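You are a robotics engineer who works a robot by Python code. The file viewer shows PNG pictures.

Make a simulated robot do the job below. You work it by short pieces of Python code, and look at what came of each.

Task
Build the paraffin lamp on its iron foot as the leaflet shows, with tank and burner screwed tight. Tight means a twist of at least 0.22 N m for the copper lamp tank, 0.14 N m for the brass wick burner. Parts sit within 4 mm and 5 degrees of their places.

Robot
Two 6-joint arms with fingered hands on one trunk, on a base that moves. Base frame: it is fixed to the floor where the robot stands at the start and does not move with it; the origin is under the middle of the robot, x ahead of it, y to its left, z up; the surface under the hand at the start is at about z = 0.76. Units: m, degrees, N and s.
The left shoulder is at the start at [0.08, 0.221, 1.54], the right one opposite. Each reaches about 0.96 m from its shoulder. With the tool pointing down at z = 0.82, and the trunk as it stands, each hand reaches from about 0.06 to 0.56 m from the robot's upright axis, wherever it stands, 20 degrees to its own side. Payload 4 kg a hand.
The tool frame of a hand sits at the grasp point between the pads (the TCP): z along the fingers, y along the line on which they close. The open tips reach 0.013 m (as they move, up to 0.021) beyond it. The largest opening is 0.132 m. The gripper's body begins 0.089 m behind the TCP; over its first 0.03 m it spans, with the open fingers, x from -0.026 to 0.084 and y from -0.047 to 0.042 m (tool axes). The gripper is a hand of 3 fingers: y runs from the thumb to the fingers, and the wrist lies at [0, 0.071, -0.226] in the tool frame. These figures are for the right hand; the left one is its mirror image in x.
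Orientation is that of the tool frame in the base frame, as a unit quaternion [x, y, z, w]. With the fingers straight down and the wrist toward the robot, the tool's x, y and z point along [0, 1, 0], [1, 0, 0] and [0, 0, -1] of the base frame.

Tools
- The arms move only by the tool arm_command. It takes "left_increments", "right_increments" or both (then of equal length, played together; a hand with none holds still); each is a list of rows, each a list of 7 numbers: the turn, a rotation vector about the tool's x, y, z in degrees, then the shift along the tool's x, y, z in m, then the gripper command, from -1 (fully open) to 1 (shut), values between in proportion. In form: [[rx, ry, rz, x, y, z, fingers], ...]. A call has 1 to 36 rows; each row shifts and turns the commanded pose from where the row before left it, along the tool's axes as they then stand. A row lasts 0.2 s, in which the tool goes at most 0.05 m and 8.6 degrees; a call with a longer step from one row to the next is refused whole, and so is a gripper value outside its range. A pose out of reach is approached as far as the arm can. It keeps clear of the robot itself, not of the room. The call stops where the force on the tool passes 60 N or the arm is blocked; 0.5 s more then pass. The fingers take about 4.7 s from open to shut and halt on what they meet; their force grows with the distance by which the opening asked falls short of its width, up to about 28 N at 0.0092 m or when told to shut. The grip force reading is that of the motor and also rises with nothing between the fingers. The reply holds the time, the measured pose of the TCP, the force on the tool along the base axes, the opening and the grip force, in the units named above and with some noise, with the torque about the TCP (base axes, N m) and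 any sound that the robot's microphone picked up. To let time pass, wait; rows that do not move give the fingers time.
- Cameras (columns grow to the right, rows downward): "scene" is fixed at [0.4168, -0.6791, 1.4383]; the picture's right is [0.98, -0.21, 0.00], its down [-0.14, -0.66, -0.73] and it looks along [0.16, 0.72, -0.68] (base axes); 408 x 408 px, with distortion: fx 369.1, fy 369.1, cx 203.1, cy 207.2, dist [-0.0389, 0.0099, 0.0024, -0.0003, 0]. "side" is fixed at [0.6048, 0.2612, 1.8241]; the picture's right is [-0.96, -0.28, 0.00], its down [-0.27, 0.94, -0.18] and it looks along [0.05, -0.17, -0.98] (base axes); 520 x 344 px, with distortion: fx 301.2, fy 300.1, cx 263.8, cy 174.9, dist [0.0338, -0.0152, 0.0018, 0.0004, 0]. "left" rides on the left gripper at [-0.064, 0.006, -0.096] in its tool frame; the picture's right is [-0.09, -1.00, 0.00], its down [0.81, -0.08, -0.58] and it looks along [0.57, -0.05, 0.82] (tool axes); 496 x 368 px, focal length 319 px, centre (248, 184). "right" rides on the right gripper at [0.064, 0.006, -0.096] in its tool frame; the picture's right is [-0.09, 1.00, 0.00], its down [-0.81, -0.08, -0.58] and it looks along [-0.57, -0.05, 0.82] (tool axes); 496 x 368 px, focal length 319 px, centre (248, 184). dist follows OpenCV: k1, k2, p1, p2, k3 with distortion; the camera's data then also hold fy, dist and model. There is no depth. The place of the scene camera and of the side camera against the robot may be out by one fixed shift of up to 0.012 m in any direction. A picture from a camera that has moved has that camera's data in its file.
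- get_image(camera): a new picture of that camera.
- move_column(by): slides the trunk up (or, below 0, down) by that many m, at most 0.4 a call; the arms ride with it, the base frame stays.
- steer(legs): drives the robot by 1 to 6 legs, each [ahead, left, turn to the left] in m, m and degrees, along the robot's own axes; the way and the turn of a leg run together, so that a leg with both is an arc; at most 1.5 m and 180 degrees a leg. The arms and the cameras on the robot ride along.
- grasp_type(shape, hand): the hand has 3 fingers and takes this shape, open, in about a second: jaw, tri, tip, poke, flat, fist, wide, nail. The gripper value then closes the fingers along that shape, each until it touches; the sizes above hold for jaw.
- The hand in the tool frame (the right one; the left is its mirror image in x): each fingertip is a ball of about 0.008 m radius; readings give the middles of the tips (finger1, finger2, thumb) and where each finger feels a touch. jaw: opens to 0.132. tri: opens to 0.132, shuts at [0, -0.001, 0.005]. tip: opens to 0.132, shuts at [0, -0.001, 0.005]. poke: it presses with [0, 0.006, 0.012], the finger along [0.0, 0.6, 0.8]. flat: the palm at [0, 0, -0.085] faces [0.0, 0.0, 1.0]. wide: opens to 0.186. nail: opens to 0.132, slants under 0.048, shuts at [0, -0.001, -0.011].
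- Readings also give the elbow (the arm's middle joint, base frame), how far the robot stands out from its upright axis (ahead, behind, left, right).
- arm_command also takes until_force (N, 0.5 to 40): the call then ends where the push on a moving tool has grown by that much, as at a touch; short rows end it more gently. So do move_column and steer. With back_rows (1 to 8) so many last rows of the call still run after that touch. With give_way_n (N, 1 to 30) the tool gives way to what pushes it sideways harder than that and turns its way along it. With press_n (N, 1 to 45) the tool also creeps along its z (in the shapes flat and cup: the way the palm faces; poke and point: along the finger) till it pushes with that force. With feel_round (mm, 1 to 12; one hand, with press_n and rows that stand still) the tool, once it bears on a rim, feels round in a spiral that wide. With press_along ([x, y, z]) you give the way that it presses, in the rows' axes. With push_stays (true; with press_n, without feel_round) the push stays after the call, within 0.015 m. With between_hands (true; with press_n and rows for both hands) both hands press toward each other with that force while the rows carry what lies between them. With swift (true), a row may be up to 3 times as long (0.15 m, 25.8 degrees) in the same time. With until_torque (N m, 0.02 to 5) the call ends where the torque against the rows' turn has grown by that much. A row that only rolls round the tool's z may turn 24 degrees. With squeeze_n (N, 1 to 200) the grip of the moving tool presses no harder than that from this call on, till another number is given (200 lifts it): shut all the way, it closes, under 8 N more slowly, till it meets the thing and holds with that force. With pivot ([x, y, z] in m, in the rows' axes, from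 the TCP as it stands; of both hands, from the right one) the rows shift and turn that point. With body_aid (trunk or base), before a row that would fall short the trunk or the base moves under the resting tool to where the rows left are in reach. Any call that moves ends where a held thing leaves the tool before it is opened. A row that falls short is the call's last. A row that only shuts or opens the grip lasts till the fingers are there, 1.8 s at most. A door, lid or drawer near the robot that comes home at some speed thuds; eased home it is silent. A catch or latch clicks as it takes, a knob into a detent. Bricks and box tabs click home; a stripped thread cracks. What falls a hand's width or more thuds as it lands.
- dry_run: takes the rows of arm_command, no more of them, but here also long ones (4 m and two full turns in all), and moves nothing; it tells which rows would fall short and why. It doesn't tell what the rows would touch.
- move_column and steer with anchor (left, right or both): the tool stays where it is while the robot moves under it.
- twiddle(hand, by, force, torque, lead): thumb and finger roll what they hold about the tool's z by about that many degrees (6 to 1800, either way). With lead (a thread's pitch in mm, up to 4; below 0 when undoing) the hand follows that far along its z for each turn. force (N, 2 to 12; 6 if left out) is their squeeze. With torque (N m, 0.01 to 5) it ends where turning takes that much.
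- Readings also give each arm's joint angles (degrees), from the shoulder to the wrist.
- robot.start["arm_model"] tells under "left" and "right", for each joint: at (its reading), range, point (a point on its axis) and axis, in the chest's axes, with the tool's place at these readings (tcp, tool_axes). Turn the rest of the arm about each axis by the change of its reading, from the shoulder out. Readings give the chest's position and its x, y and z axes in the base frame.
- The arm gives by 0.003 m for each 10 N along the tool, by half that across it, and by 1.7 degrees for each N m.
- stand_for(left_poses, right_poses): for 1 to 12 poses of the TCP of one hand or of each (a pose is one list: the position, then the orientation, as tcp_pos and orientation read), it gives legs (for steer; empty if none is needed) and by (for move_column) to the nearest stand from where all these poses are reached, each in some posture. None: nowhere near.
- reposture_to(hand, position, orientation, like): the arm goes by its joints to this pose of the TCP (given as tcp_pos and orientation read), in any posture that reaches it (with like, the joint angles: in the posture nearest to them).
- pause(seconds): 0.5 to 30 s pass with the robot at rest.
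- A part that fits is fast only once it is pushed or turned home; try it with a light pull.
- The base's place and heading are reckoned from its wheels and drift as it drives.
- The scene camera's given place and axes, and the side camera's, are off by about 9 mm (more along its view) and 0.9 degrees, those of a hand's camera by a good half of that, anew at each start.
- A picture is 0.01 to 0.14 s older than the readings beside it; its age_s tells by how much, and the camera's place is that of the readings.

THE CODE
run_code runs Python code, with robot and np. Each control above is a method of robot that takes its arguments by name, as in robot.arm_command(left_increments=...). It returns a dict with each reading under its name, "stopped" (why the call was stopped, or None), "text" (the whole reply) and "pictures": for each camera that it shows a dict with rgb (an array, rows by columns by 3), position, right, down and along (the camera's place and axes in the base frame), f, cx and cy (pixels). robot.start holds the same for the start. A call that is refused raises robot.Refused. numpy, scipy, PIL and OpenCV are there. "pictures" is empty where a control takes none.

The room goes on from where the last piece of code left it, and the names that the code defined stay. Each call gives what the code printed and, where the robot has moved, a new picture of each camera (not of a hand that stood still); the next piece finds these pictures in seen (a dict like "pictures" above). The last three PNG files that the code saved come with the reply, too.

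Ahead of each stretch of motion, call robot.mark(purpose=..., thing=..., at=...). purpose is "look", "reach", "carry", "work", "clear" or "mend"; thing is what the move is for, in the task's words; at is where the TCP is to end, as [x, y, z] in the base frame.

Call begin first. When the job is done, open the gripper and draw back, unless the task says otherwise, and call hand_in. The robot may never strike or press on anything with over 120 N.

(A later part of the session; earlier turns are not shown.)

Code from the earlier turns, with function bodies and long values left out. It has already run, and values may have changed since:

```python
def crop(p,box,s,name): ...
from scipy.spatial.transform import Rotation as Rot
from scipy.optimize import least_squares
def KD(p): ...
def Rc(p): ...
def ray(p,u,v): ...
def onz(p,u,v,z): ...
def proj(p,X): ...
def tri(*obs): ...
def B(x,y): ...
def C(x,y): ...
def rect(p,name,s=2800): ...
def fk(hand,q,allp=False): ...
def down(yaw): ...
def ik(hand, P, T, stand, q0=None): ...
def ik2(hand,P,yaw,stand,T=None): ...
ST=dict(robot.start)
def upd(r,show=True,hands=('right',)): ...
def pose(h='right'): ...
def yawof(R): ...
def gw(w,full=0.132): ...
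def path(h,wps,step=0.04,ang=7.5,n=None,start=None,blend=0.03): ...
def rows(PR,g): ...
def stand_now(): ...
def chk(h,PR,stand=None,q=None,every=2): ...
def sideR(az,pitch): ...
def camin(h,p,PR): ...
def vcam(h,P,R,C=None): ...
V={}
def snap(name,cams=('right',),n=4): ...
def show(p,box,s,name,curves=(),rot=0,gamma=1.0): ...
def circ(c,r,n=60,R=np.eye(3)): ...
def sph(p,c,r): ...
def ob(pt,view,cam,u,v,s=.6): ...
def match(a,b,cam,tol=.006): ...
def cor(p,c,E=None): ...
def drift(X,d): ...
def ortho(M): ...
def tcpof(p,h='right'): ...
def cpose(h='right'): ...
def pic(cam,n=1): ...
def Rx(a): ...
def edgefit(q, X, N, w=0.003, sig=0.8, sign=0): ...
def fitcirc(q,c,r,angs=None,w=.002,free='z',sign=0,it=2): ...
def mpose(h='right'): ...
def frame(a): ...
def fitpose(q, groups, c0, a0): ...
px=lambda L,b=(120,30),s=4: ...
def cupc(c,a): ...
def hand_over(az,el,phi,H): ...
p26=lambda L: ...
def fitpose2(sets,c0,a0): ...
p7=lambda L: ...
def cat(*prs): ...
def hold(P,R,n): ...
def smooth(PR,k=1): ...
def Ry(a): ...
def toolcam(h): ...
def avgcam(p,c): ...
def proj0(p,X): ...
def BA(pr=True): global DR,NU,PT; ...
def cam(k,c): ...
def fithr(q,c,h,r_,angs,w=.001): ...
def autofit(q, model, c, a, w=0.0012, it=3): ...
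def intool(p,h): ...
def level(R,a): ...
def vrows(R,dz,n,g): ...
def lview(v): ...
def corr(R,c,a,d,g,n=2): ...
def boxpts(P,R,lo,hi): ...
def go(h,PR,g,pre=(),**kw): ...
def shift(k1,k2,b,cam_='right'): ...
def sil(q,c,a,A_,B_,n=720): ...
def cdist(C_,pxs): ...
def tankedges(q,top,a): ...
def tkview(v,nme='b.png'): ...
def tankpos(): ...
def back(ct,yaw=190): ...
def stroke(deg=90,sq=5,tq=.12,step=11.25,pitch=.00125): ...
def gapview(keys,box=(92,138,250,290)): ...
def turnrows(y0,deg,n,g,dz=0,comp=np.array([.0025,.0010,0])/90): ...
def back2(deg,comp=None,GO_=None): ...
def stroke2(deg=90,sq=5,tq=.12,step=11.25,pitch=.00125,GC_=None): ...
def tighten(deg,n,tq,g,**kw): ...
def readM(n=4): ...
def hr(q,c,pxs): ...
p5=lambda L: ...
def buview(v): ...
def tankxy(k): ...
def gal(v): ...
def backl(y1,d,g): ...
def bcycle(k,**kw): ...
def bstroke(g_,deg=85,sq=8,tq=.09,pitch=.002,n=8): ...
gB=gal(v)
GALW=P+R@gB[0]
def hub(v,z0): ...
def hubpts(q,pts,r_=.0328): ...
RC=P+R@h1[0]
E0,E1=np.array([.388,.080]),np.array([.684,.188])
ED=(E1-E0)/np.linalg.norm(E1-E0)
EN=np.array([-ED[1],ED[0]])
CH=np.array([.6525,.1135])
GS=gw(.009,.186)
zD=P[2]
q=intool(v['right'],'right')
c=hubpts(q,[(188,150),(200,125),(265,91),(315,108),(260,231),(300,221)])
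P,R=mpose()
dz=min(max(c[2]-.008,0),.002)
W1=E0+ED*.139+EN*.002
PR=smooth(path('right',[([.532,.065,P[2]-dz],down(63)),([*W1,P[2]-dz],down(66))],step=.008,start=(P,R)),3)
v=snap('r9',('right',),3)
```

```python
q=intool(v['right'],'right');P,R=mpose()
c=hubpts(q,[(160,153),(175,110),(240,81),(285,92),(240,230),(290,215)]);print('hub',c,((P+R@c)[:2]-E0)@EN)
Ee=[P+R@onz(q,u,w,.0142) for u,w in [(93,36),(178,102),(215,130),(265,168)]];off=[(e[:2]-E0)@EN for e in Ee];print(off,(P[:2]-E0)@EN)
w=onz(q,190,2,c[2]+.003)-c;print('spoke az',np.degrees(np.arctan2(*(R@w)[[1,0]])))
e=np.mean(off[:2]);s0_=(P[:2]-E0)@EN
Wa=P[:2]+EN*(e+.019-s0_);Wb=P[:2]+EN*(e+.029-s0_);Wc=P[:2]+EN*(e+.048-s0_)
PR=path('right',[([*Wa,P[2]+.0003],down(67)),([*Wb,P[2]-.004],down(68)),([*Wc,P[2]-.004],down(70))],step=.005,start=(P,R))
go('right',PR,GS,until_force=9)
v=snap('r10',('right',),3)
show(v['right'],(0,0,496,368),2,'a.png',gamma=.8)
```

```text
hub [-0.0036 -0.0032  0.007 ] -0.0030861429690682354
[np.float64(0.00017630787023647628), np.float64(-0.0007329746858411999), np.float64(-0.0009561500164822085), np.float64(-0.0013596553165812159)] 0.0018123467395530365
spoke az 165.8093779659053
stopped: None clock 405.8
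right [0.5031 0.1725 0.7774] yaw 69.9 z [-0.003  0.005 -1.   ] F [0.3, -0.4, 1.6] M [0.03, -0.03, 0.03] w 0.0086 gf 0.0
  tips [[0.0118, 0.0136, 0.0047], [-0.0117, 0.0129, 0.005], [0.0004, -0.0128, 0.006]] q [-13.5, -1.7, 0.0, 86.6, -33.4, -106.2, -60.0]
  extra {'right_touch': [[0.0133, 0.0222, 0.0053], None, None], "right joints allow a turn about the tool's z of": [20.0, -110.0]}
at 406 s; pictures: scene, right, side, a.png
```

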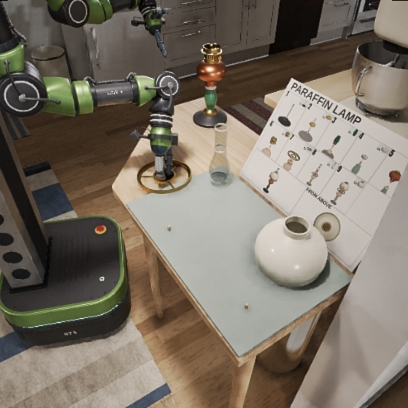

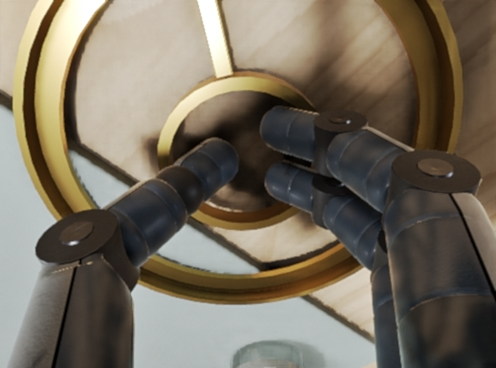

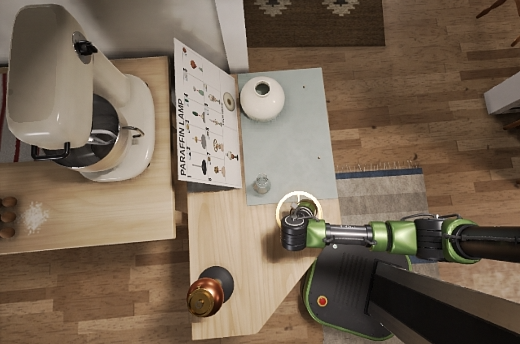

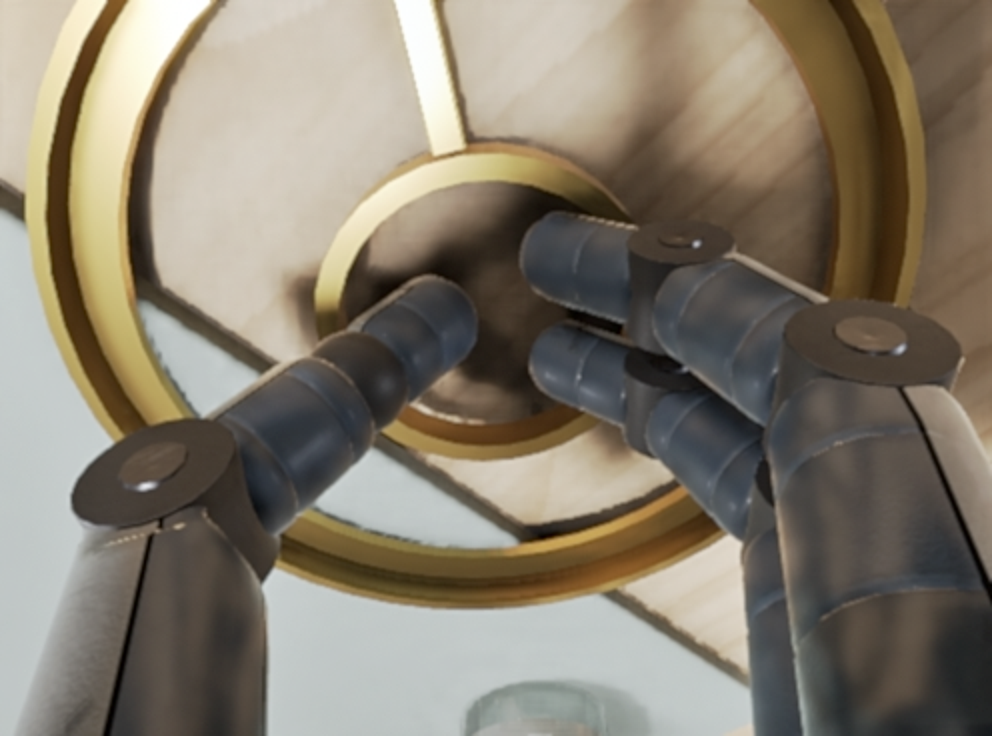

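```python
q=intool(v['right'],'right');P,R=mpose()
c=hubpts(q,[(157.5,152),(173,107),(245,76),(290,90),(240,229.5),(290,215)]);print('hub',c,((P+R@c)[:2]-E0)@EN)
w=onz(q,208,2,c[2]+.004)-c;sp=np.degrees(np.arctan2(*(R@w)[[1,0]]));print('spoke az',sp)
RC=P+R@c;print(RC)
robot.mark(purpose='reach',thing='brass shade ring',at=[*map(float,RC[:2]),.7765])
GO2=gw(.075,.186)
A1=path('right',[([*RC[:2],.795],down(71))],n=3,start=(P,R))
A2=path('right',[([*RC[:2],.797],down(sp))],start=(A1[0][-1],down(71)),ang=8)
print(chk('right',A2,every=6))
go('right',A2,GO2,pre=rows(A1,GS))
v=snap('r11',('right',),4)
show(v['right'],(0,0,496,368),2,'a.png',gamma=.8)
```

```text
hub [-0.0015 -0.003   0.0049] 0.043479023223396446
spoke az 164.71220376207685
[0.5033 0.1684 0.7727]
0 [0.503 0.168 0.795] [ -14.   -1.    0.   89.  -35. -109.  -63.] 0.0
6 [0.503 0.168 0.796] [-15.  -9.   0.  97. -40. -83. -96.] 0.0
12 [0.503 0.168 0.797] [  -9.  -16.    0.  103.  -22.  -53. -144.] 0.0
13 [0.503 0.168 0.797] [  -8.  -16.    0.  103.  -19.  -52. -150.] 0.0
[  -8.2153  -15.9267    0.      103.3645  -18.9285  -51.5919 -149.7024]
stopped: None clock 409.5
right [0.502  0.1693 0.7965] yaw 164.7 z [-0.003 -0.002 -1.   ] F [-0.8, 0.7, -0.5] M [0.0, 0.0, 0.01] w 0.0743 gf 0.0
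  tips [[0.0122, 0.044, 0.0045], [-0.0124, 0.0455, 0.0042], [0.0002, -0.0457, 0.0044]] q [-7.7, -17.2, 0.0, 104.2, -18.6, -50.5, -150.0]
  extra {"right joints allow a turn about the tool's z of": [100.0, -10.0]}
at 410 s; pictures: scene, right, side, a.png
```

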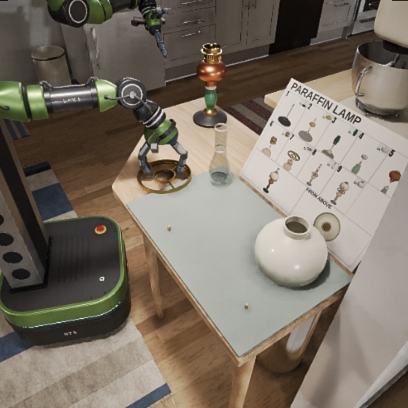

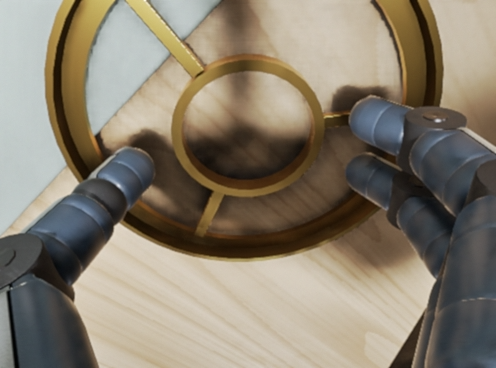

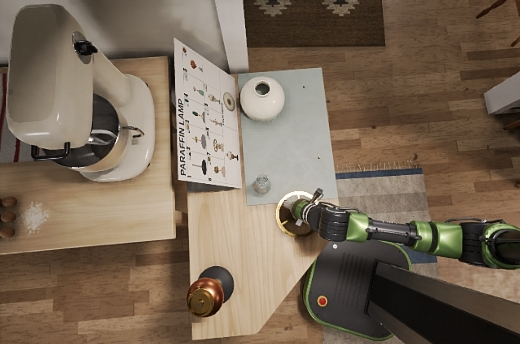

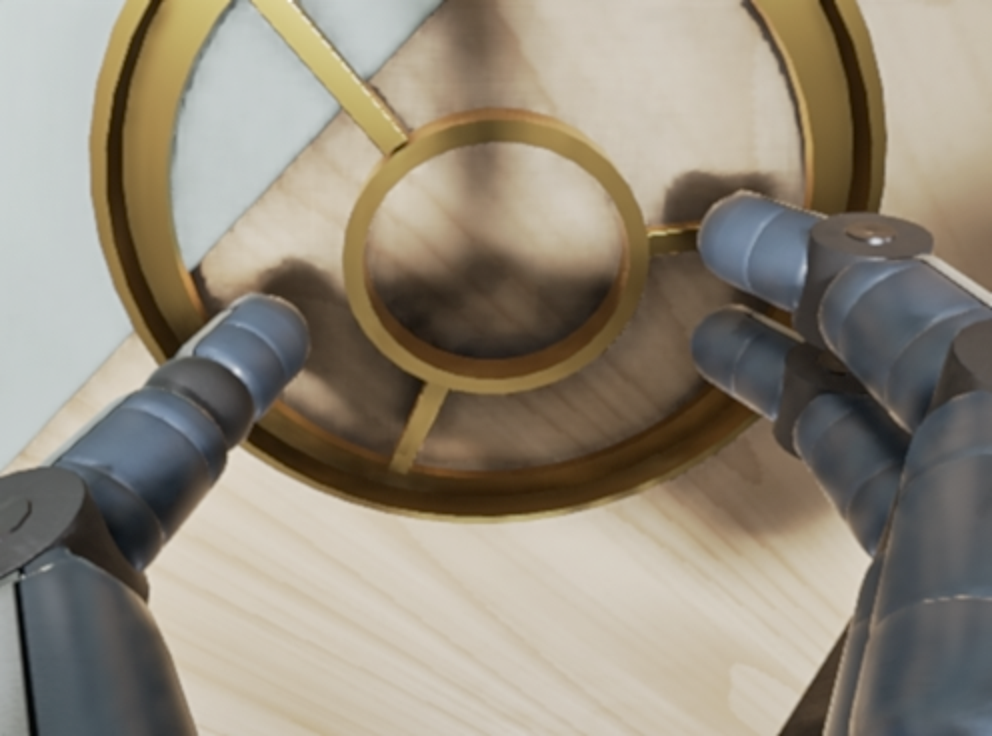

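```python
q=intool(v['right'],'right');P,R=mpose()
c=hubpts(q,[(172,128),(324,122),(248,60),(248,196.5)]);print(c)
RM=[(0,.0328,np.arange(0,360,6)),(0,.0284,np.arange(0,360,6)),(.003,.0788,np.r_[np.arange(66,100,4),np.arange(150,212,4),np.arange(268,296,4)])]
a0=R.T@np.r_[EN*.05,1];a0/=np.linalg.norm(a0)
cR,aR,e_=autofit(q,RM,c,a0,w=.001,it=5);print(cR,aR,e_,R@aR,P+R@cR)
for p in [(330,120.5),(345,119.5),(202,230),(137,2)]:
    w=onz(q,*p,cR[2]+.0033);w=onz(q,*p,cR[2]+.0033+(w-cR)[:2]@aR[:2]);print(w,np.degrees(np.arctan2((w-cR)[1],(w-cR)[0])))
F=frame(aR);show(q,(0,0,496,300),2.5,'a.png',[circ(cR+h*aR,r_,90,F) for h,r_,_ in RM],gamma=.8)
```

```text
[-0.0015 -0.001   0.0274]
[-0.0007 -0.0008  0.0249] [-0.0484  0.0416 -0.998 ] 9.877491746269895e-05 [-0.0232  0.0602  0.9979] [0.5032 0.1702 0.7716]
[0.0018 0.0348 0.0295] 85.96054066342995
[0.0015 0.0413 0.0298] 87.00269205359996
[-0.0559 -0.0317  0.0295] -150.743131512778
[ 0.0539 -0.0331  0.0242] -30.568882504194303
at 410 s; pictures: a.png
```

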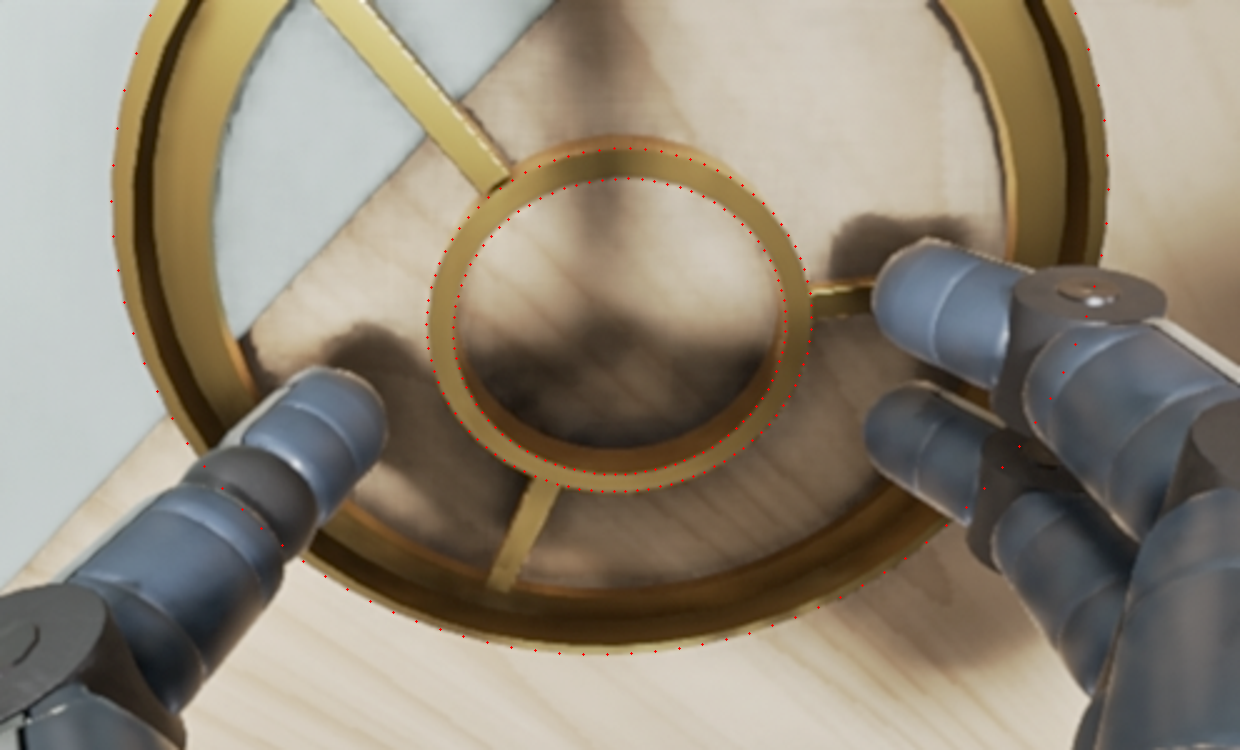

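```python
rw=[[0,0,0,-.0001,-.0003,.003,GO2],[0,0,0,-.0001,-.0003,.0045,GO2],[0,0,0,-.0001,-.0003,.0045,GO2],[0,0,0,0,-.0003,.0035,GO2],[0,0,0,0,0,.0025,GO2],[0,0,0,0,0,.0015,GO2]]+[[0,0,0,0,0,.001,GO2]]*8
r=upd(robot.arm_command(right_increments=rw,until_force=3.0))
v=snap('r12',('right',),3);q=intool(v['right'],'right');P2,R2=mpose()
c=R2.T@(P+R@cR-P2);print(c)
RM2=RM[:2]+[(.003,.0788,np.r_[np.arange(62,84,4),np.arange(160,204,4),np.arange(278,300,4)])]
c2,a2,e_=autofit(q,RM2,c,aR,w=.0012,it=6);print(c2,a2,e_)
F=frame(a2);show(q,(0,0,496,330),2.5,'a.png',[circ(c2+h*a2,r_,90,F) for h,r_,_ in RM],gamma=.8)
```

```text
stopped: stopped in row 13 (right hand): the force on the tool changed by as much as was asked; the commanded pose now lies on the row's line, as far along as the tool got clock 412.6
right [0.5034 0.1695 0.7735] yaw 164.7 z [-0.007 -0.    -1.   ] F [-0.5, 0.4, 0.6] M [0.02, 0.03, 0.0] w 0.0743 gf 0.0
  tips [[0.0122, 0.044, 0.0045], [-0.0124, 0.0455, 0.0042], [-0.0002, -0.0474, 0.0044]] q [-7.7, -16.3, 0.0, 99.7, -19.5, -47.2, -148.4]
  extra {'right_touch': [[0.0082, 0.0456, 0.0116], [-0.013, 0.0479, 0.0127], None], "right joints allow a turn about the tool's z of": [110.0, -10.0], 'stopped in row 13 (right hand)': "the force on the tool changed by as much as was asked; the commanded pose now lies on the row's line, as far along as the tool got"}
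[-0.0007  0.0004  0.0026]
[-0.      0.0003  0.0022] [-0.0511  0.0433 -0.9978] 8.098341201508846e-05
at 413 s; pictures: scene, right, side, a.png
```

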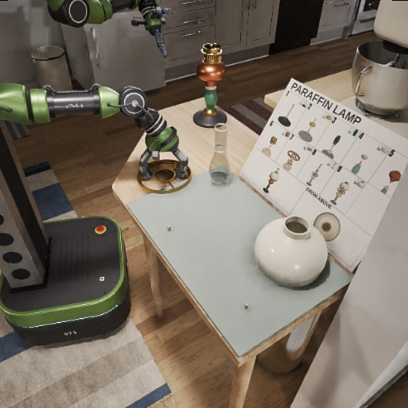

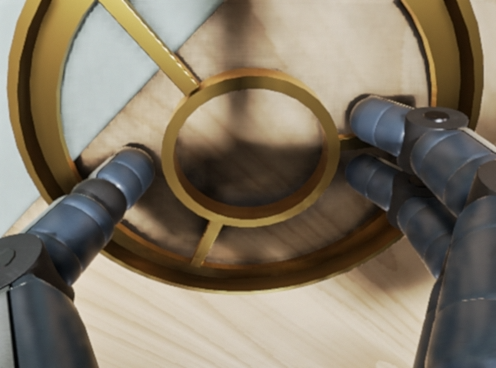

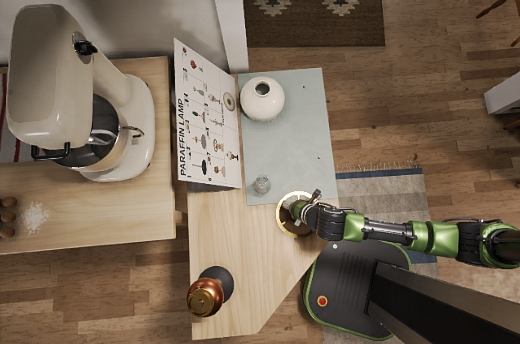

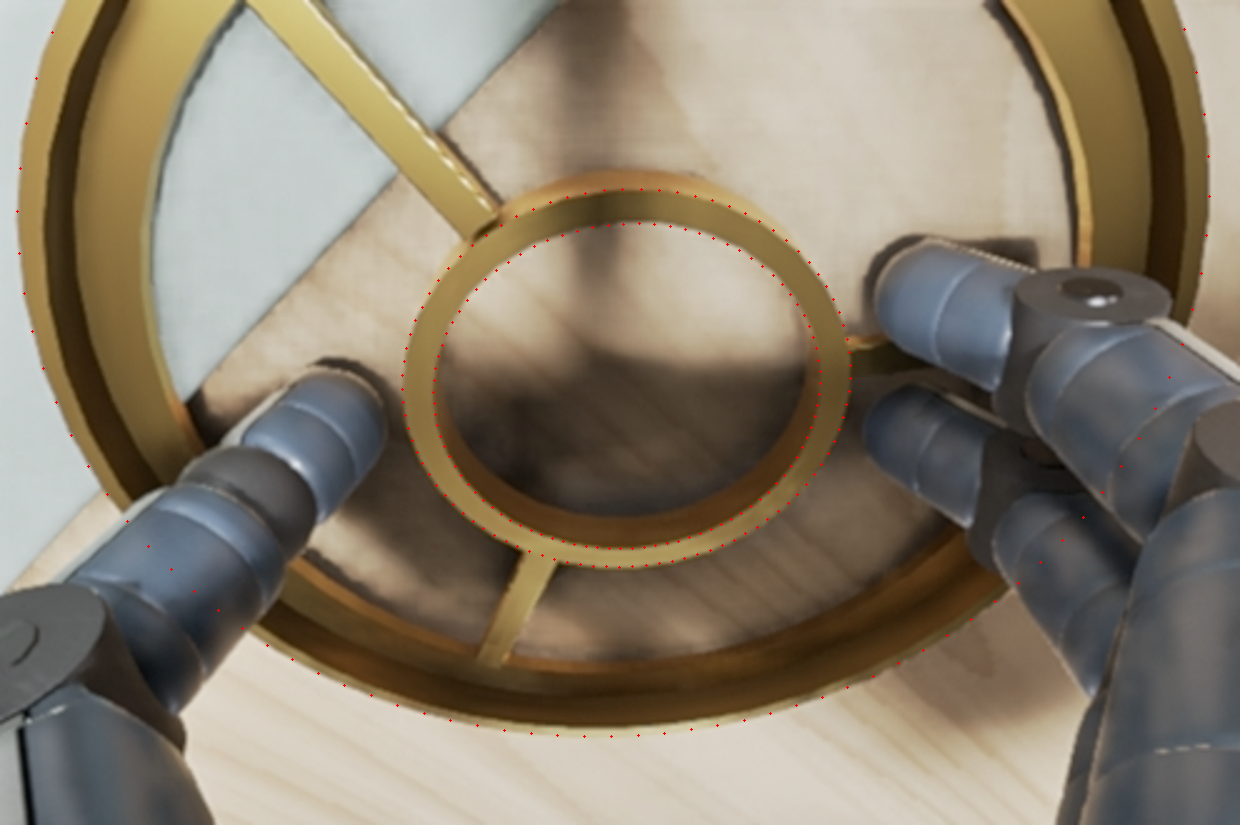

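```python
GR=gw(.045,.186)
r=upd(robot.arm_command(right_increments=[[0,0,0,0,0,.0006,GR],[0,0,0,0,0,0,GR]],squeeze_n=10))
if ST['right_width']>.056 and ST['right_grip_force']>5:
    robot.mark(purpose='carry',thing='brass shade ring',at=[.713,.4725,1.013])
    R=pose()[1]
    r=upd(robot.arm_command(right_increments=vrows(R,.003,2,GR)+vrows(R,.007,2,GR)))
v=snap('r13',('right',),3);q=intool(v['right'],'right')
c3,a3,e_=autofit(q,RM2,c2,a2,w=.0015,it=7);print(c3,a3,e_)
F=frame(a3);show(q,(0,0,496,330),2.5,'a.png',[circ(c3+h*a3,r_,90,F) for h,r_,_ in RM],gamma=.8)
```

```text
stopped: None clock 413.6
right [0.5047 0.1685 0.7744] yaw 164.7 z [-0.004 -0.001 -1.   ] F [0.7, 0.3, 1.4] M [0.04, 0.13, -0.02] w 0.0588 gf 9.7
  tips [[0.0118, 0.0375, 0.0055], [-0.0116, 0.0377, 0.0053], [-0.0007, -0.0368, 0.0042]] q [-7.6, -16.2, 0.0, 99.6, -19.4, -47.1, -148.6]
  extra {'right_touch': [[0.0106, 0.0341, 0.0071], [-0.0106, 0.0338, 0.007], [-0.0011, -0.0309, 0.0039]], "right joints allow a turn about the tool's z of": [110.0, -10.0]}
stopped: None clock 414.9
right [0.5045 0.169  0.7943] yaw 164.7 z [-0.002 -0.001 -1.   ] F [0.9, -0.2, -2.1] M [-0.01, 0.02, 0.03] w 0.0585 gf 10.5
  tips [[0.0118, 0.0375, 0.0055], [-0.0116, 0.0377, 0.0053], [-0.0007, -0.0368, 0.0042]] q [-7.7, -17.0, 0.0, 103.5, -18.6, -50.0, -149.8]
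  extra {'right_touch': [[0.0104, 0.0316, 0.0048], [-0.0095, 0.0317, 0.0058], [-0.0014, -0.0316, 0.004]], "right joints allow a turn about the tool's z of": [110.0, -10.0]}
[-0.0007  0.0018  0.0023] [-0.0485  0.0472 -0.9977] 0.00010137510781135783
at 415 s; pictures: scene, right, side, a.png
```

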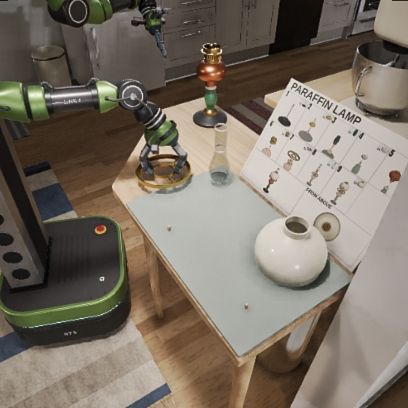

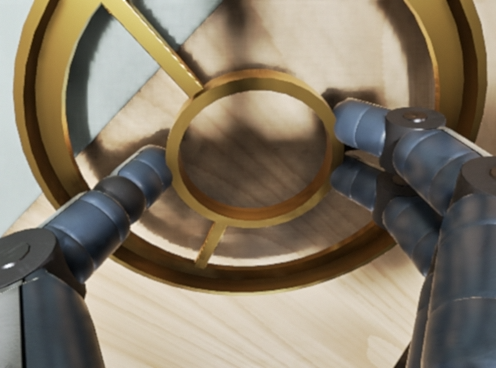

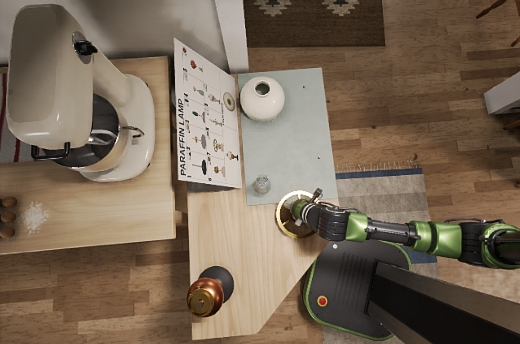

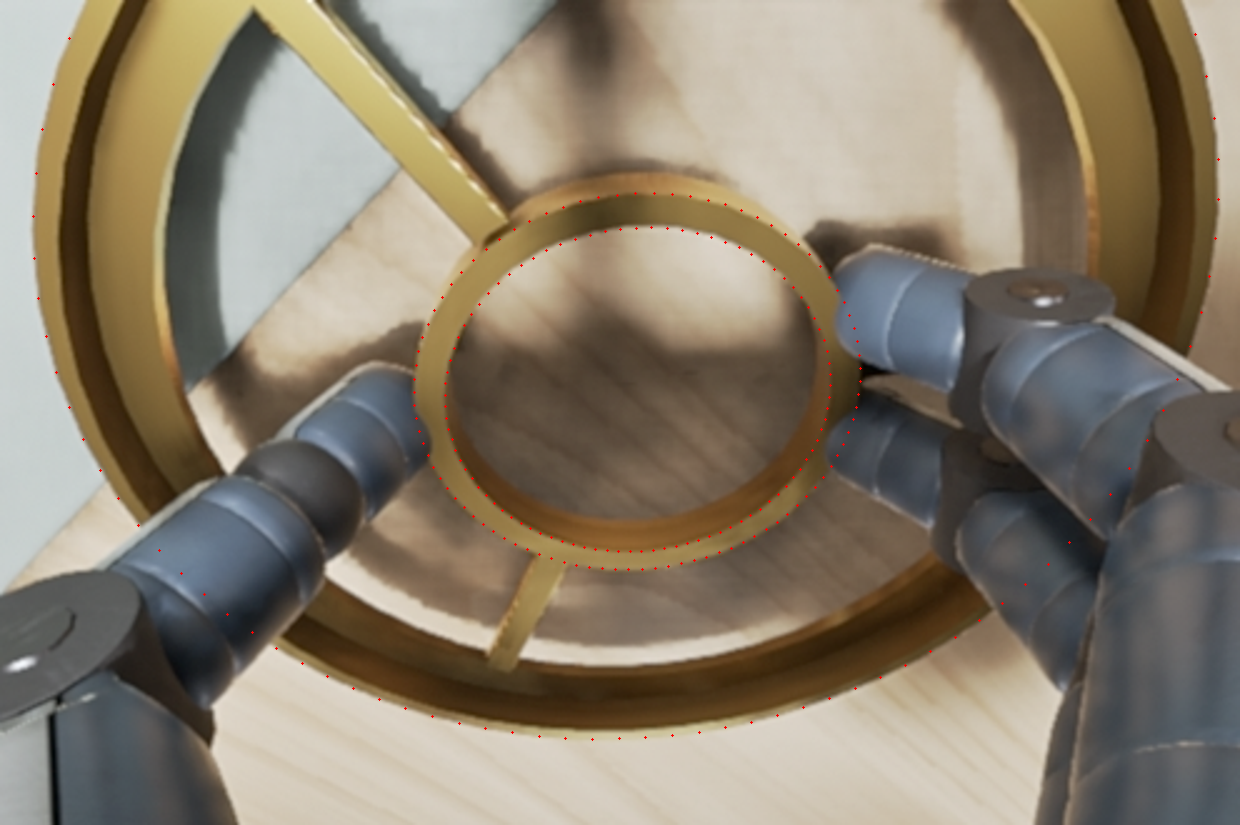

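```python
RT=level(down(163),a3)
go('right',path('right',[([.525,.20,.835],RT)],n=4),GR)
v=snap('r14',('right',),2);q=intool(v['right'],'right')
c4,a4,e_=autofit(q,RM2,c3,a3,w=.001,it=5);print(c4,a4,e_)
if abs(c4[2]-c3[2])<.0006 and np.linalg.norm(a4-a3)<.015:
    RT=level(down(158),a4);PT_=np.r_[.713,.4725,1.05]-RT@c4
    PR=smooth(path('right',[([.60,.31,1.045],level(down(160),a4)),([.64,.37,1.058],RT),(PT_,RT)],step=.028),2)
    print([(round(np.linalg.norm(p[:2]-[.713,.4725]),3),round(p[2],3)) for p in PR[0]])
    go('right',PR,GR)
    v=snap('r15',('right','left'),4);q=intool(v['right'],'right')
    c5,a5,e_=autofit(q,RM2,c4,a4,w=.001,it=5);print(c5,a5,e_)
    F=frame(a5);show(q,(0,0,496,330),2.5,'a.png',[circ(c5+h*a5,r_,90,F) for h,r_,_ in RM],gamma=.8)
    show(v['left'],(120,20,320,200),5,'b.png',rot=-1,gamma=.8)
```

```text
stopped: None clock 416.2
right [0.5252 0.2004 0.8336] yaw 163.3 z [-0.031  0.062 -0.998] F [-0.6, 0.3, -1.3] M [-0.02, -0.04, -0.01] w 0.0585 gf 9.9
  tips [[0.0118, 0.0375, 0.0055], [-0.0116, 0.0377, 0.0053], [-0.0007, -0.0368, 0.0042]] q [-10.5, -13.2, 0.0, 107.7, -15.8, -59.9, -148.0]
  extra {'right_touch': [[0.0103, 0.0324, 0.0047], [-0.0098, 0.0322, 0.0045], [-0.0012, -0.031, 0.0038]], "right joints allow a turn about the tool's z of": [90.0, -10.0]}
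[-0.0007  0.0018  0.0022] [-0.0481  0.0477 -0.9977] 0.00016547911530510884
[(np.float64(0.331), np.float64(0.834)), (np.float64(0.321), np.float64(0.849)), (np.float64(0.309), np.float64(0.868)), (np.float64(0.296), np.float64(0.889)), (np.float64(0.282), np.float64(0.912)), (np.float64(0.267), np.float64(0.934)), (np.float64(0.253), np.float64(0.957)), (np.float64(0.239), np.float64(0.979)), (np.float64(0.225), np.float64(1.001)), (np.float64(0.21), np.float64(1.022)), (np.float64(0.193), np.float64(1.039)), (np.float64(0.17), np.float64(1.049)), (np.float64(0.145), np.float64(1.054)), (np.float64(0.119), np.float64(1.056)), (np.float64(0.093), np.float64(1.056)), (np.float64(0.066), np.float64(1.055)), (np.float64(0.041), np.float64(1.054)), (np.float64(0.019), np.float64(1.053)), (np.float64(0.002), np.float64(1.052))]
stopped: None clock 420.5
right [0.7157 0.4717 1.053 ] yaw 158.0 z [-0.027  0.061 -0.998] F [0.3, -0.5, -1.7] M [0.0, 0.0, -0.02] w 0.0585 gf 9.9
  tips [[0.0118, 0.0375, 0.0055], [-0.0116, 0.0377, 0.0053], [-0.0007, -0.0368, 0.0042]] q [-34.4, 36.9, 0.0, 79.0, -28.8, -90.4, -129.5]
  extra {'right_touch': [[0.0097, 0.0319, 0.0051], [-0.01, 0.0312, 0.005], [-0.0006, -0.0308, 0.0037]], "right joints allow a turn about the tool's z of": [50.0, -40.0]}
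[-0.0007  0.0017  0.0023] [-0.0457  0.0454 -0.9979] 0.0001383202489875432
at 421 s; pictures: scene, right, side, a.png, b.png
```

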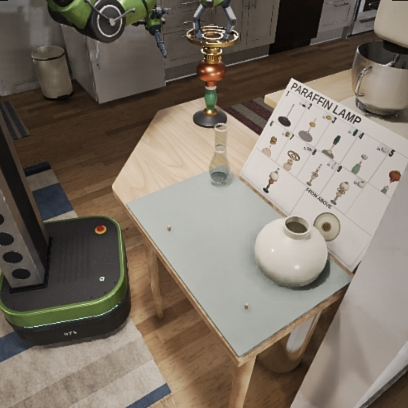

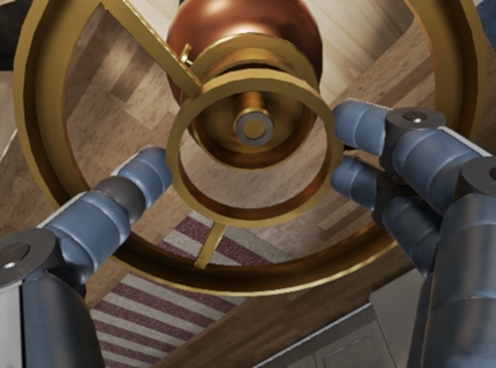

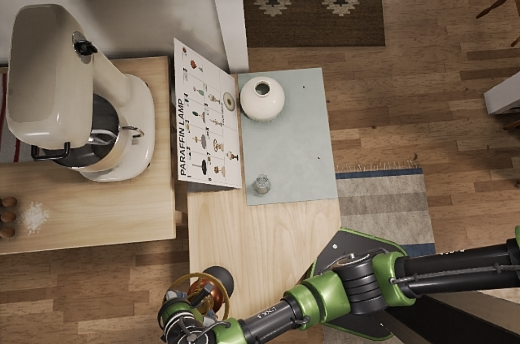

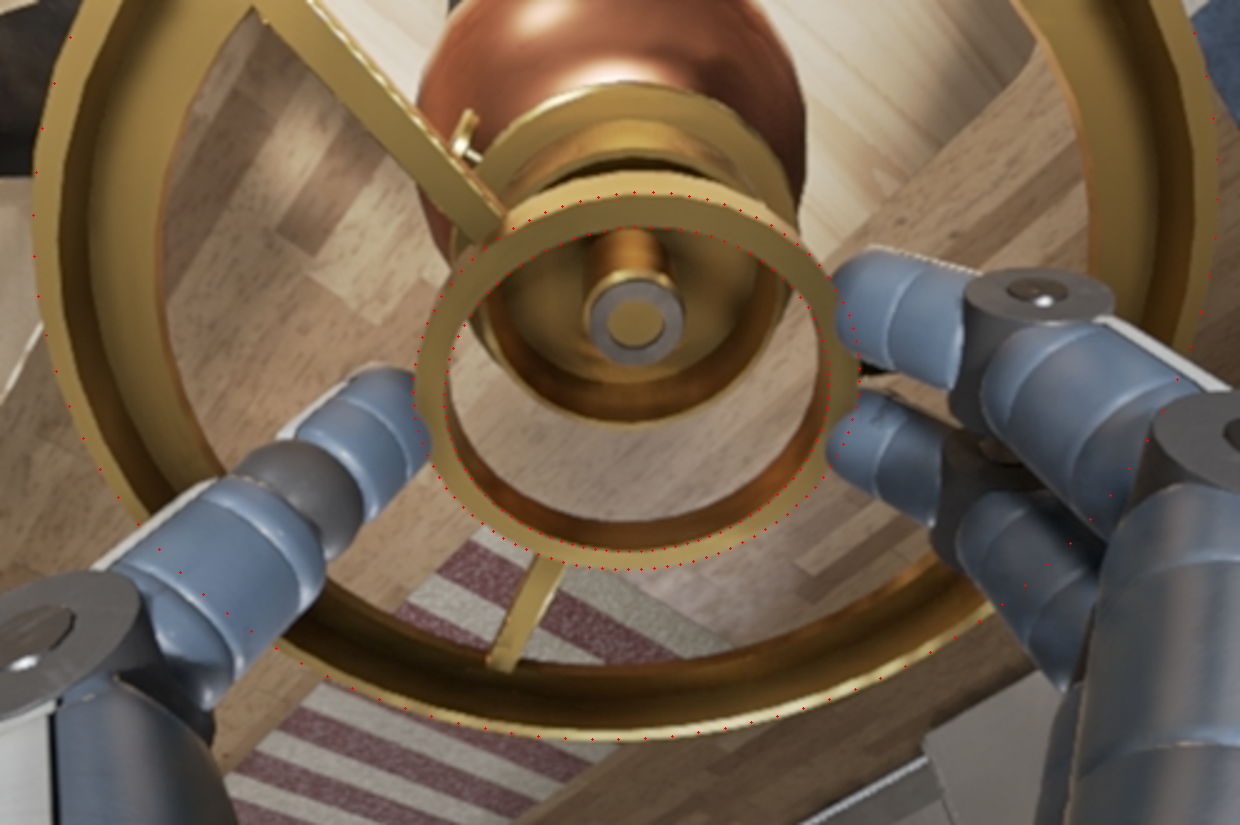

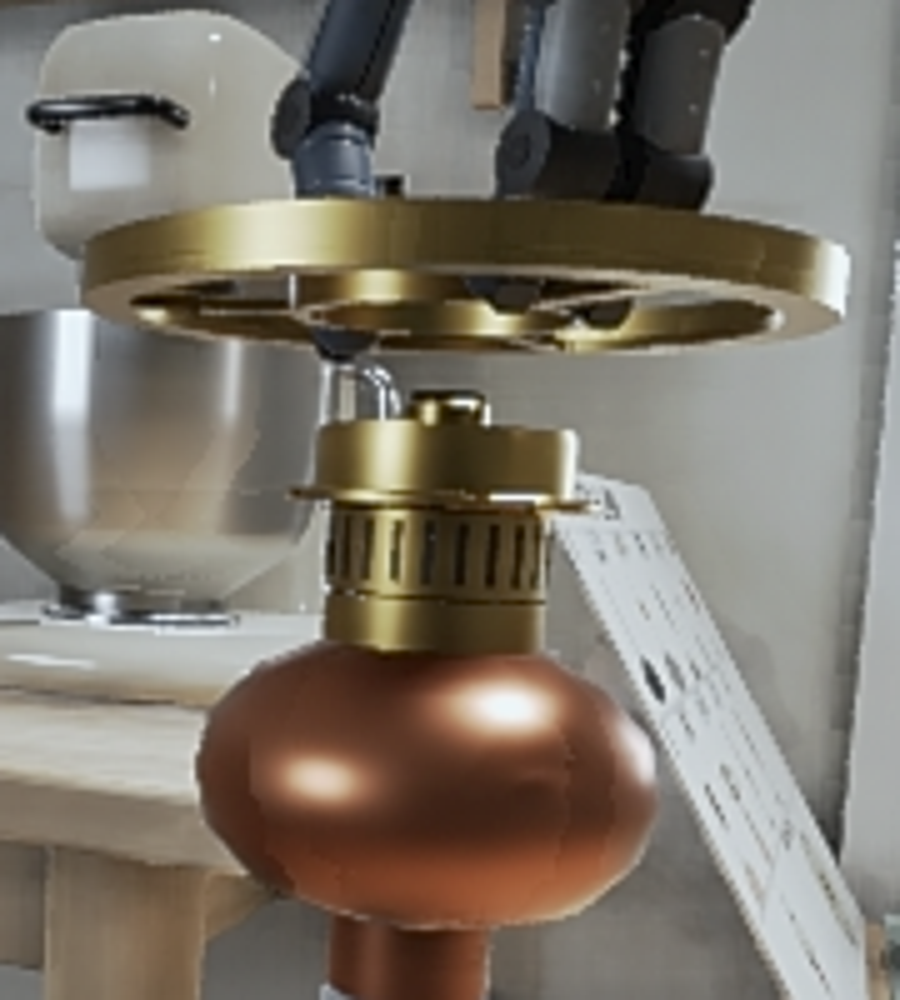

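```python
qb=intool(V['b36']['right'],'right');cg=gB[0]
# wick ring and flange against the gallery, from the close picture
def conc(q,c,a,h,r_,angs,w=.0008,it=4):
    for k in range(it):
        x=q['position']-c;x-=a*(x@a);x/=np.linalg.norm(x);y=np.cross(a,x);an=np.radians(angs);N=np.outer(np.cos(an),x)+np.outer(np.sin(an),y)
        uv=edgefit(q,c+h*a+r_*N,N,w)[0];o=q['position'];d=np.array([ray(q,*p)[1] for p in uv])
        def f(x): cc=c+x[0]*a;Y=o+d*(((cc-o)@a)/(d@a))[:,None];return np.linalg.norm(Y-cc,axis=1)-x[1]
        s=least_squares(f,[h,r_],loss='cauchy',f_scale=.00015,gtol=1e-14,x_scale=.001);h,r_=s.x
    return h,r_,np.median(abs(s.fun))
up=np.array([0,0,-1.])
wk=conc(qb,cg,up,.0075,.0047,np.arange(0,360,10));wk2=conc(qb,cg,up,.0075,.0078,np.arange(0,360,10));fl=conc(qb,cg,up,-.0137,.0338,np.arange(-40,60,5));print(wk,wk2,fl)
GM=[(0,.0276,np.arange(115,246,5)),(wk[0],wk[1],np.arange(0,360,20)),(wk2[0],wk2[1],np.arange(0,360,20)),(fl[0],fl[1],np.arange(-40,60,5))]
P,R=mpose();c=R.T@(GALW-P);print(c)
def fitpos(q,model,c,a,w=.0012,it=5):
    for k in range(it):
        x=q['position']-c;x-=a*(x@a);x/=np.linalg.norm(x);y=np.cross(a,x);sets=[]
        for h,r_,an in model:
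            an=np.radians(an);N=np.outer(np.cos(an),x)+np.outer(np.sin(an),y)
            sets.append((h,r_,np.array([ray(q,*p)[1] for p in edgefit(q,c+h*a+r_*N,N,w)[0]])))
        o=q['position']
        def f(x):
            res=[]
            for h,r_,d in sets:
                cc=x+h*a;Y=o+d*(((cc-o)@a)/(d@a))[:,None];res.append(np.linalg.norm(Y-cc,axis=1)-r_)
            return np.concatenate(res)
        s=least_squares(f,c,x_scale=.001,loss='cauchy',f_scale=.00015,gtol=1e-14);c=s.x
    return c,float(np.median(abs(s.fun)))
aG=R.T@[0,0,1.]
o,d=ray(q,254.2,129);cw=o+d*((c+wk[0]*aG-o)@aG)/(d@aG)-wk[0]*aG;print(cw)
cG,e_=fitpos(q,GM,cw,aG);print(cG,e_,P+R@cG,'hub',P+R@c5,'diff',R@(cG-c5),R@a5)
show(q,(160,20,350,240),5,'a.png',[circ(cG+h*aG,r_,60,frame(aG)) for h,r_,_ in GM],gamma=.7)
```

```text
(np.float64(0.008506918160418002), np.float64(0.004539930533120665), np.float64(0.00011764606138210676)) (np.float64(0.008765644070501375), np.float64(0.008629368859285442), np.float64(0.00017481244320994606)) (np.float64(-0.014234248907270803), np.float64(0.03479919897638798), np.float64(9.832690188511448e-05))
[0.0017 0.0015 0.0387]
[0.0012 0.0015 0.0387]
[0.0007 0.0015 0.0397] 0.00011704758652167357 [0.7133 0.4734 1.0141] hub [0.7147 0.4726 1.0515] diff [-0.0013  0.0009 -0.0374] [ 0.0026 -0.0012  1.    ]
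at 421 s; pictures: a.png
```

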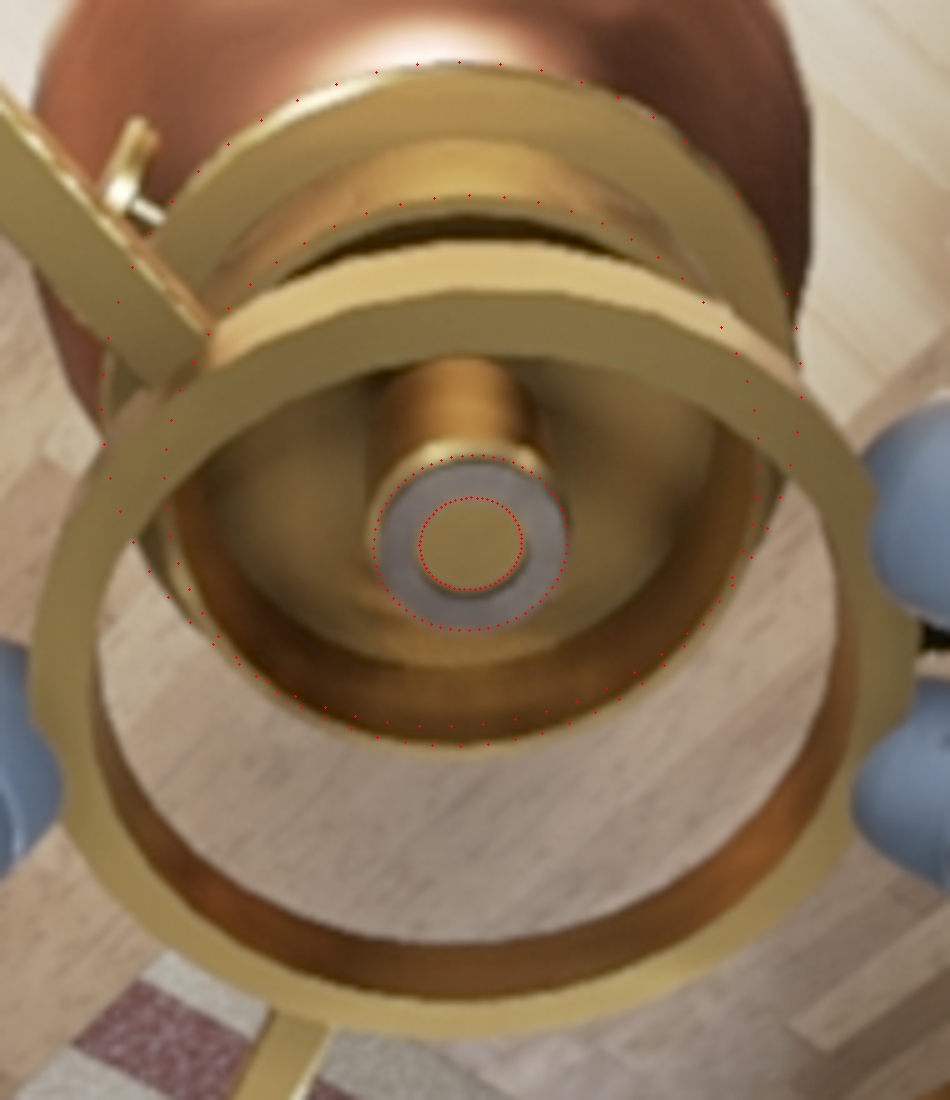

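```python
rw,RT=corr(R,c5,a5,[-.0014,.0005,-.027],GR,n=4)
upd(robot.arm_command(right_increments=rw))
v=snap('r16',('right','left'),4);q=intool(v['right'],'right')
P2,R2=mpose();c=R2.T@(P+R@cG-P2);aG=R2.T@[0,0,1.];print(c)
GM=[(wk[0],wk[1],np.arange(0,360,20)),(wk2[0],wk2[1],np.arange(0,360,20)),(fl[0],fl[1],np.arange(-30,45,5))]
cG2,e_=fitpos(q,GM,c,aG);print(cG2,e_,'diff',R2@(cG2-c5),R2@a5)
show(q,(150,30,360,240),5,'a.png',[circ(cG2+h*aG,r_,60,frame(aG)) for h,r_,_ in GM+[(0,.0276,0)]],gamma=.7)
show(v['left'],(170,40,260,190),8,'b.png',rot=-1,gamma=.7)
```

```text
stopped: None clock 421.9
right [0.7137 0.4728 1.0264] yaw 157.8 z [-0.019  0.057 -0.998] F [0.9, 0.5, 1.5] M [-0.1, -0.04, 0.04] w 0.0584 gf 9.6
  tips [[0.0118, 0.0375, 0.0055], [-0.0116, 0.0377, 0.0053], [-0.0007, -0.0368, 0.0042]] q [-34.8, 35.4, 0.0, 77.0, -29.5, -87.3, -127.1]
  extra {'right_touch': [[0.0103, 0.0324, 0.0047], [-0.0098, 0.0327, 0.0056], [-0.0004, -0.0314, 0.004]], "right joints allow a turn about the tool's z of": [60.0, -40.0]}
[-0.0002  0.0003  0.0123]
[0.     0.0012 0.0122] 0.00017342799165571965 diff [-0.     -0.0002 -0.0099] [-0.0054  0.0022  1.    ]
at 422 s; pictures: scene, right, side, a.png, b.png
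```

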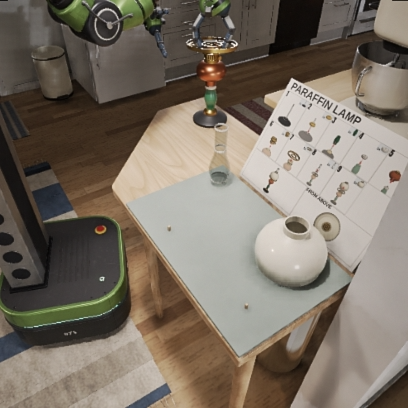

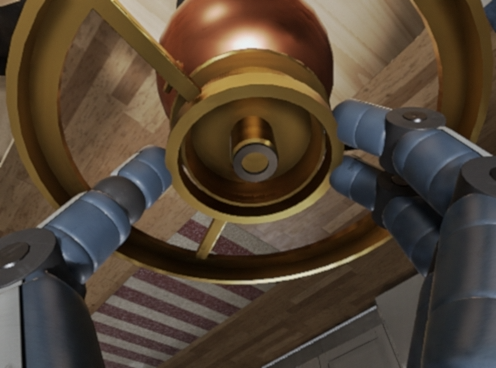

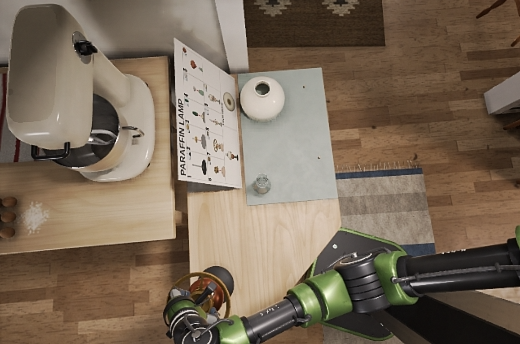

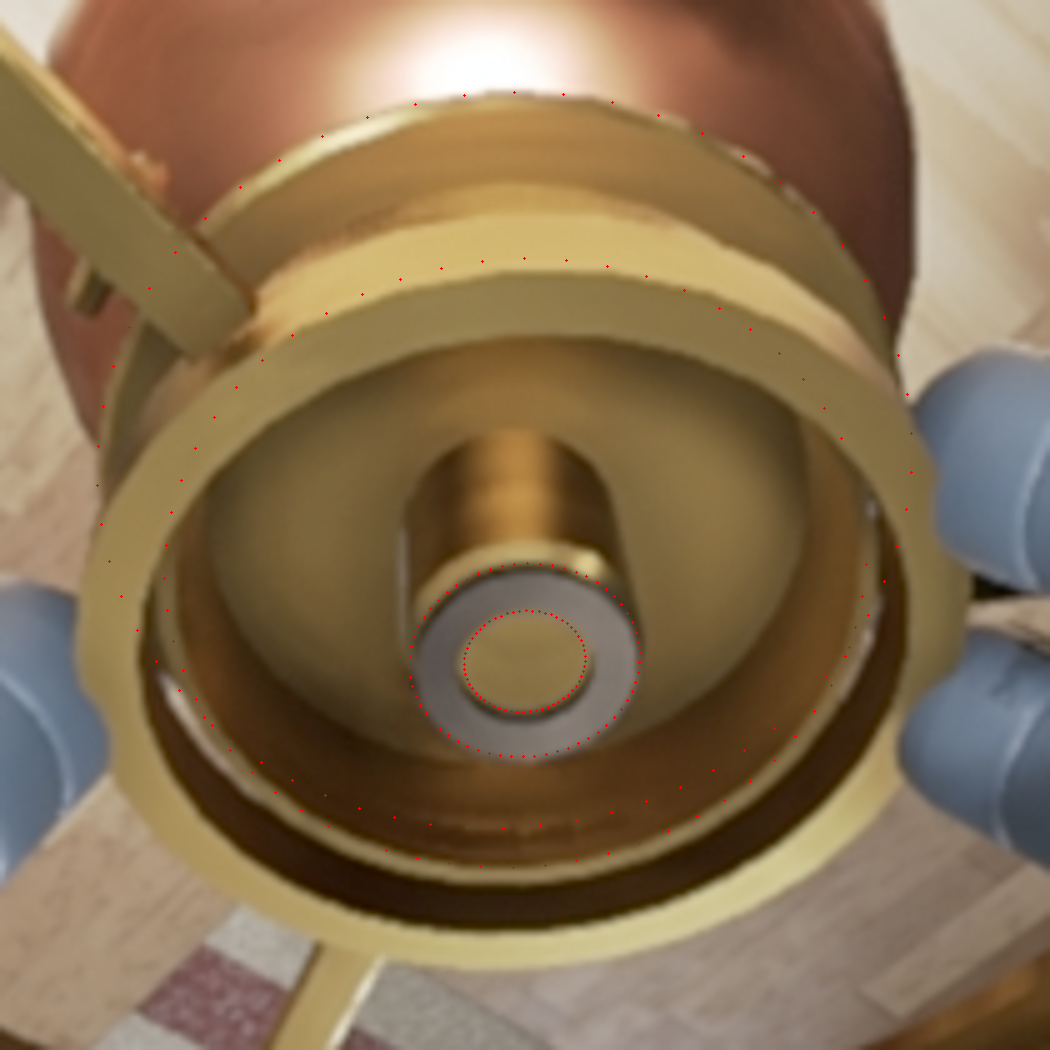

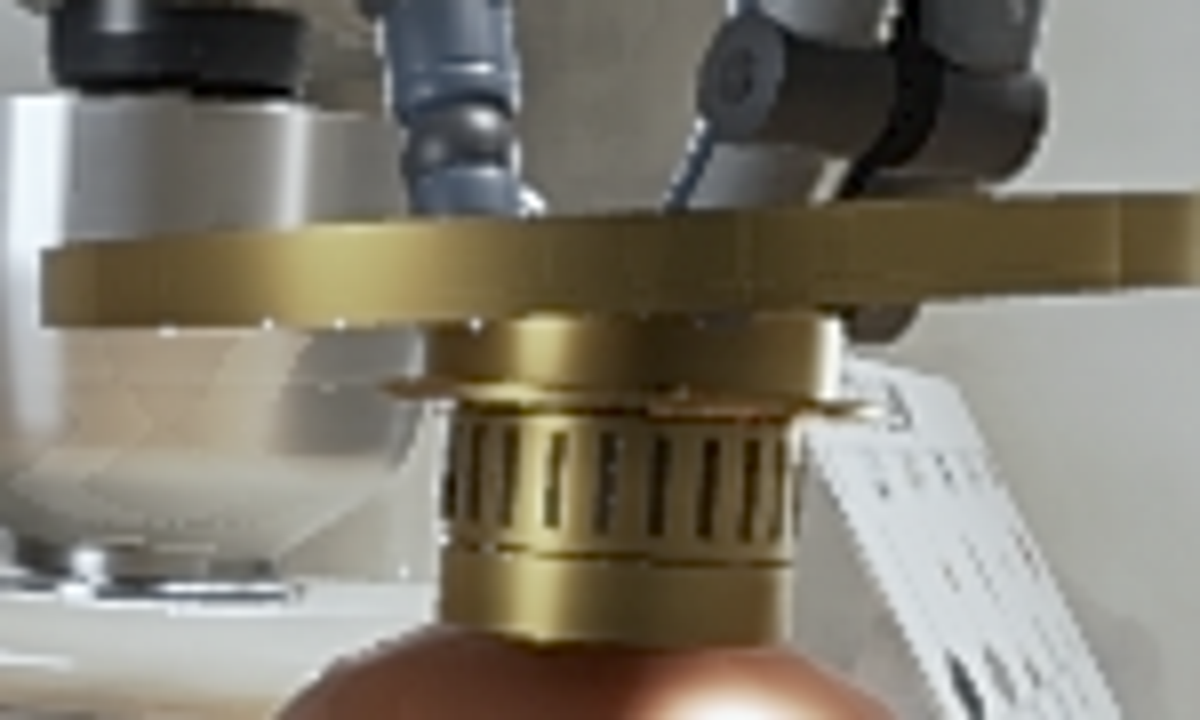

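```python
a6=Rot.from_rotvec([0,np.radians(5),0]).apply(a5);print(a6)
c6,a6,e_=autofit(q,RM2,c5,a6,w=.0015,it=8);print(c6,a6,e_,R2@a6)
F=frame(a6);show(q,(0,0,496,330),2.5,'a.png',[circ(c6+h*a6,r_,90,F) for h,r_,_ in RM],gamma=.8)
qb=intool(V['b22']['right'],'right');cg=gal(V['b22'])[0]
show(qb,(160,45,350,230),6,'b.png',[circ(cg,.0276,90),circ(cg,.0259,90)],gamma=.7)
```

```text
[-0.1325  0.0454 -0.9901]
[-0.0013  0.0016  0.002 ] [-0.1466  0.0434 -0.9882] 0.00014645926158343703 [0.0347 0.0951 0.9949]
at 422 s; pictures: a.png, b.png
```

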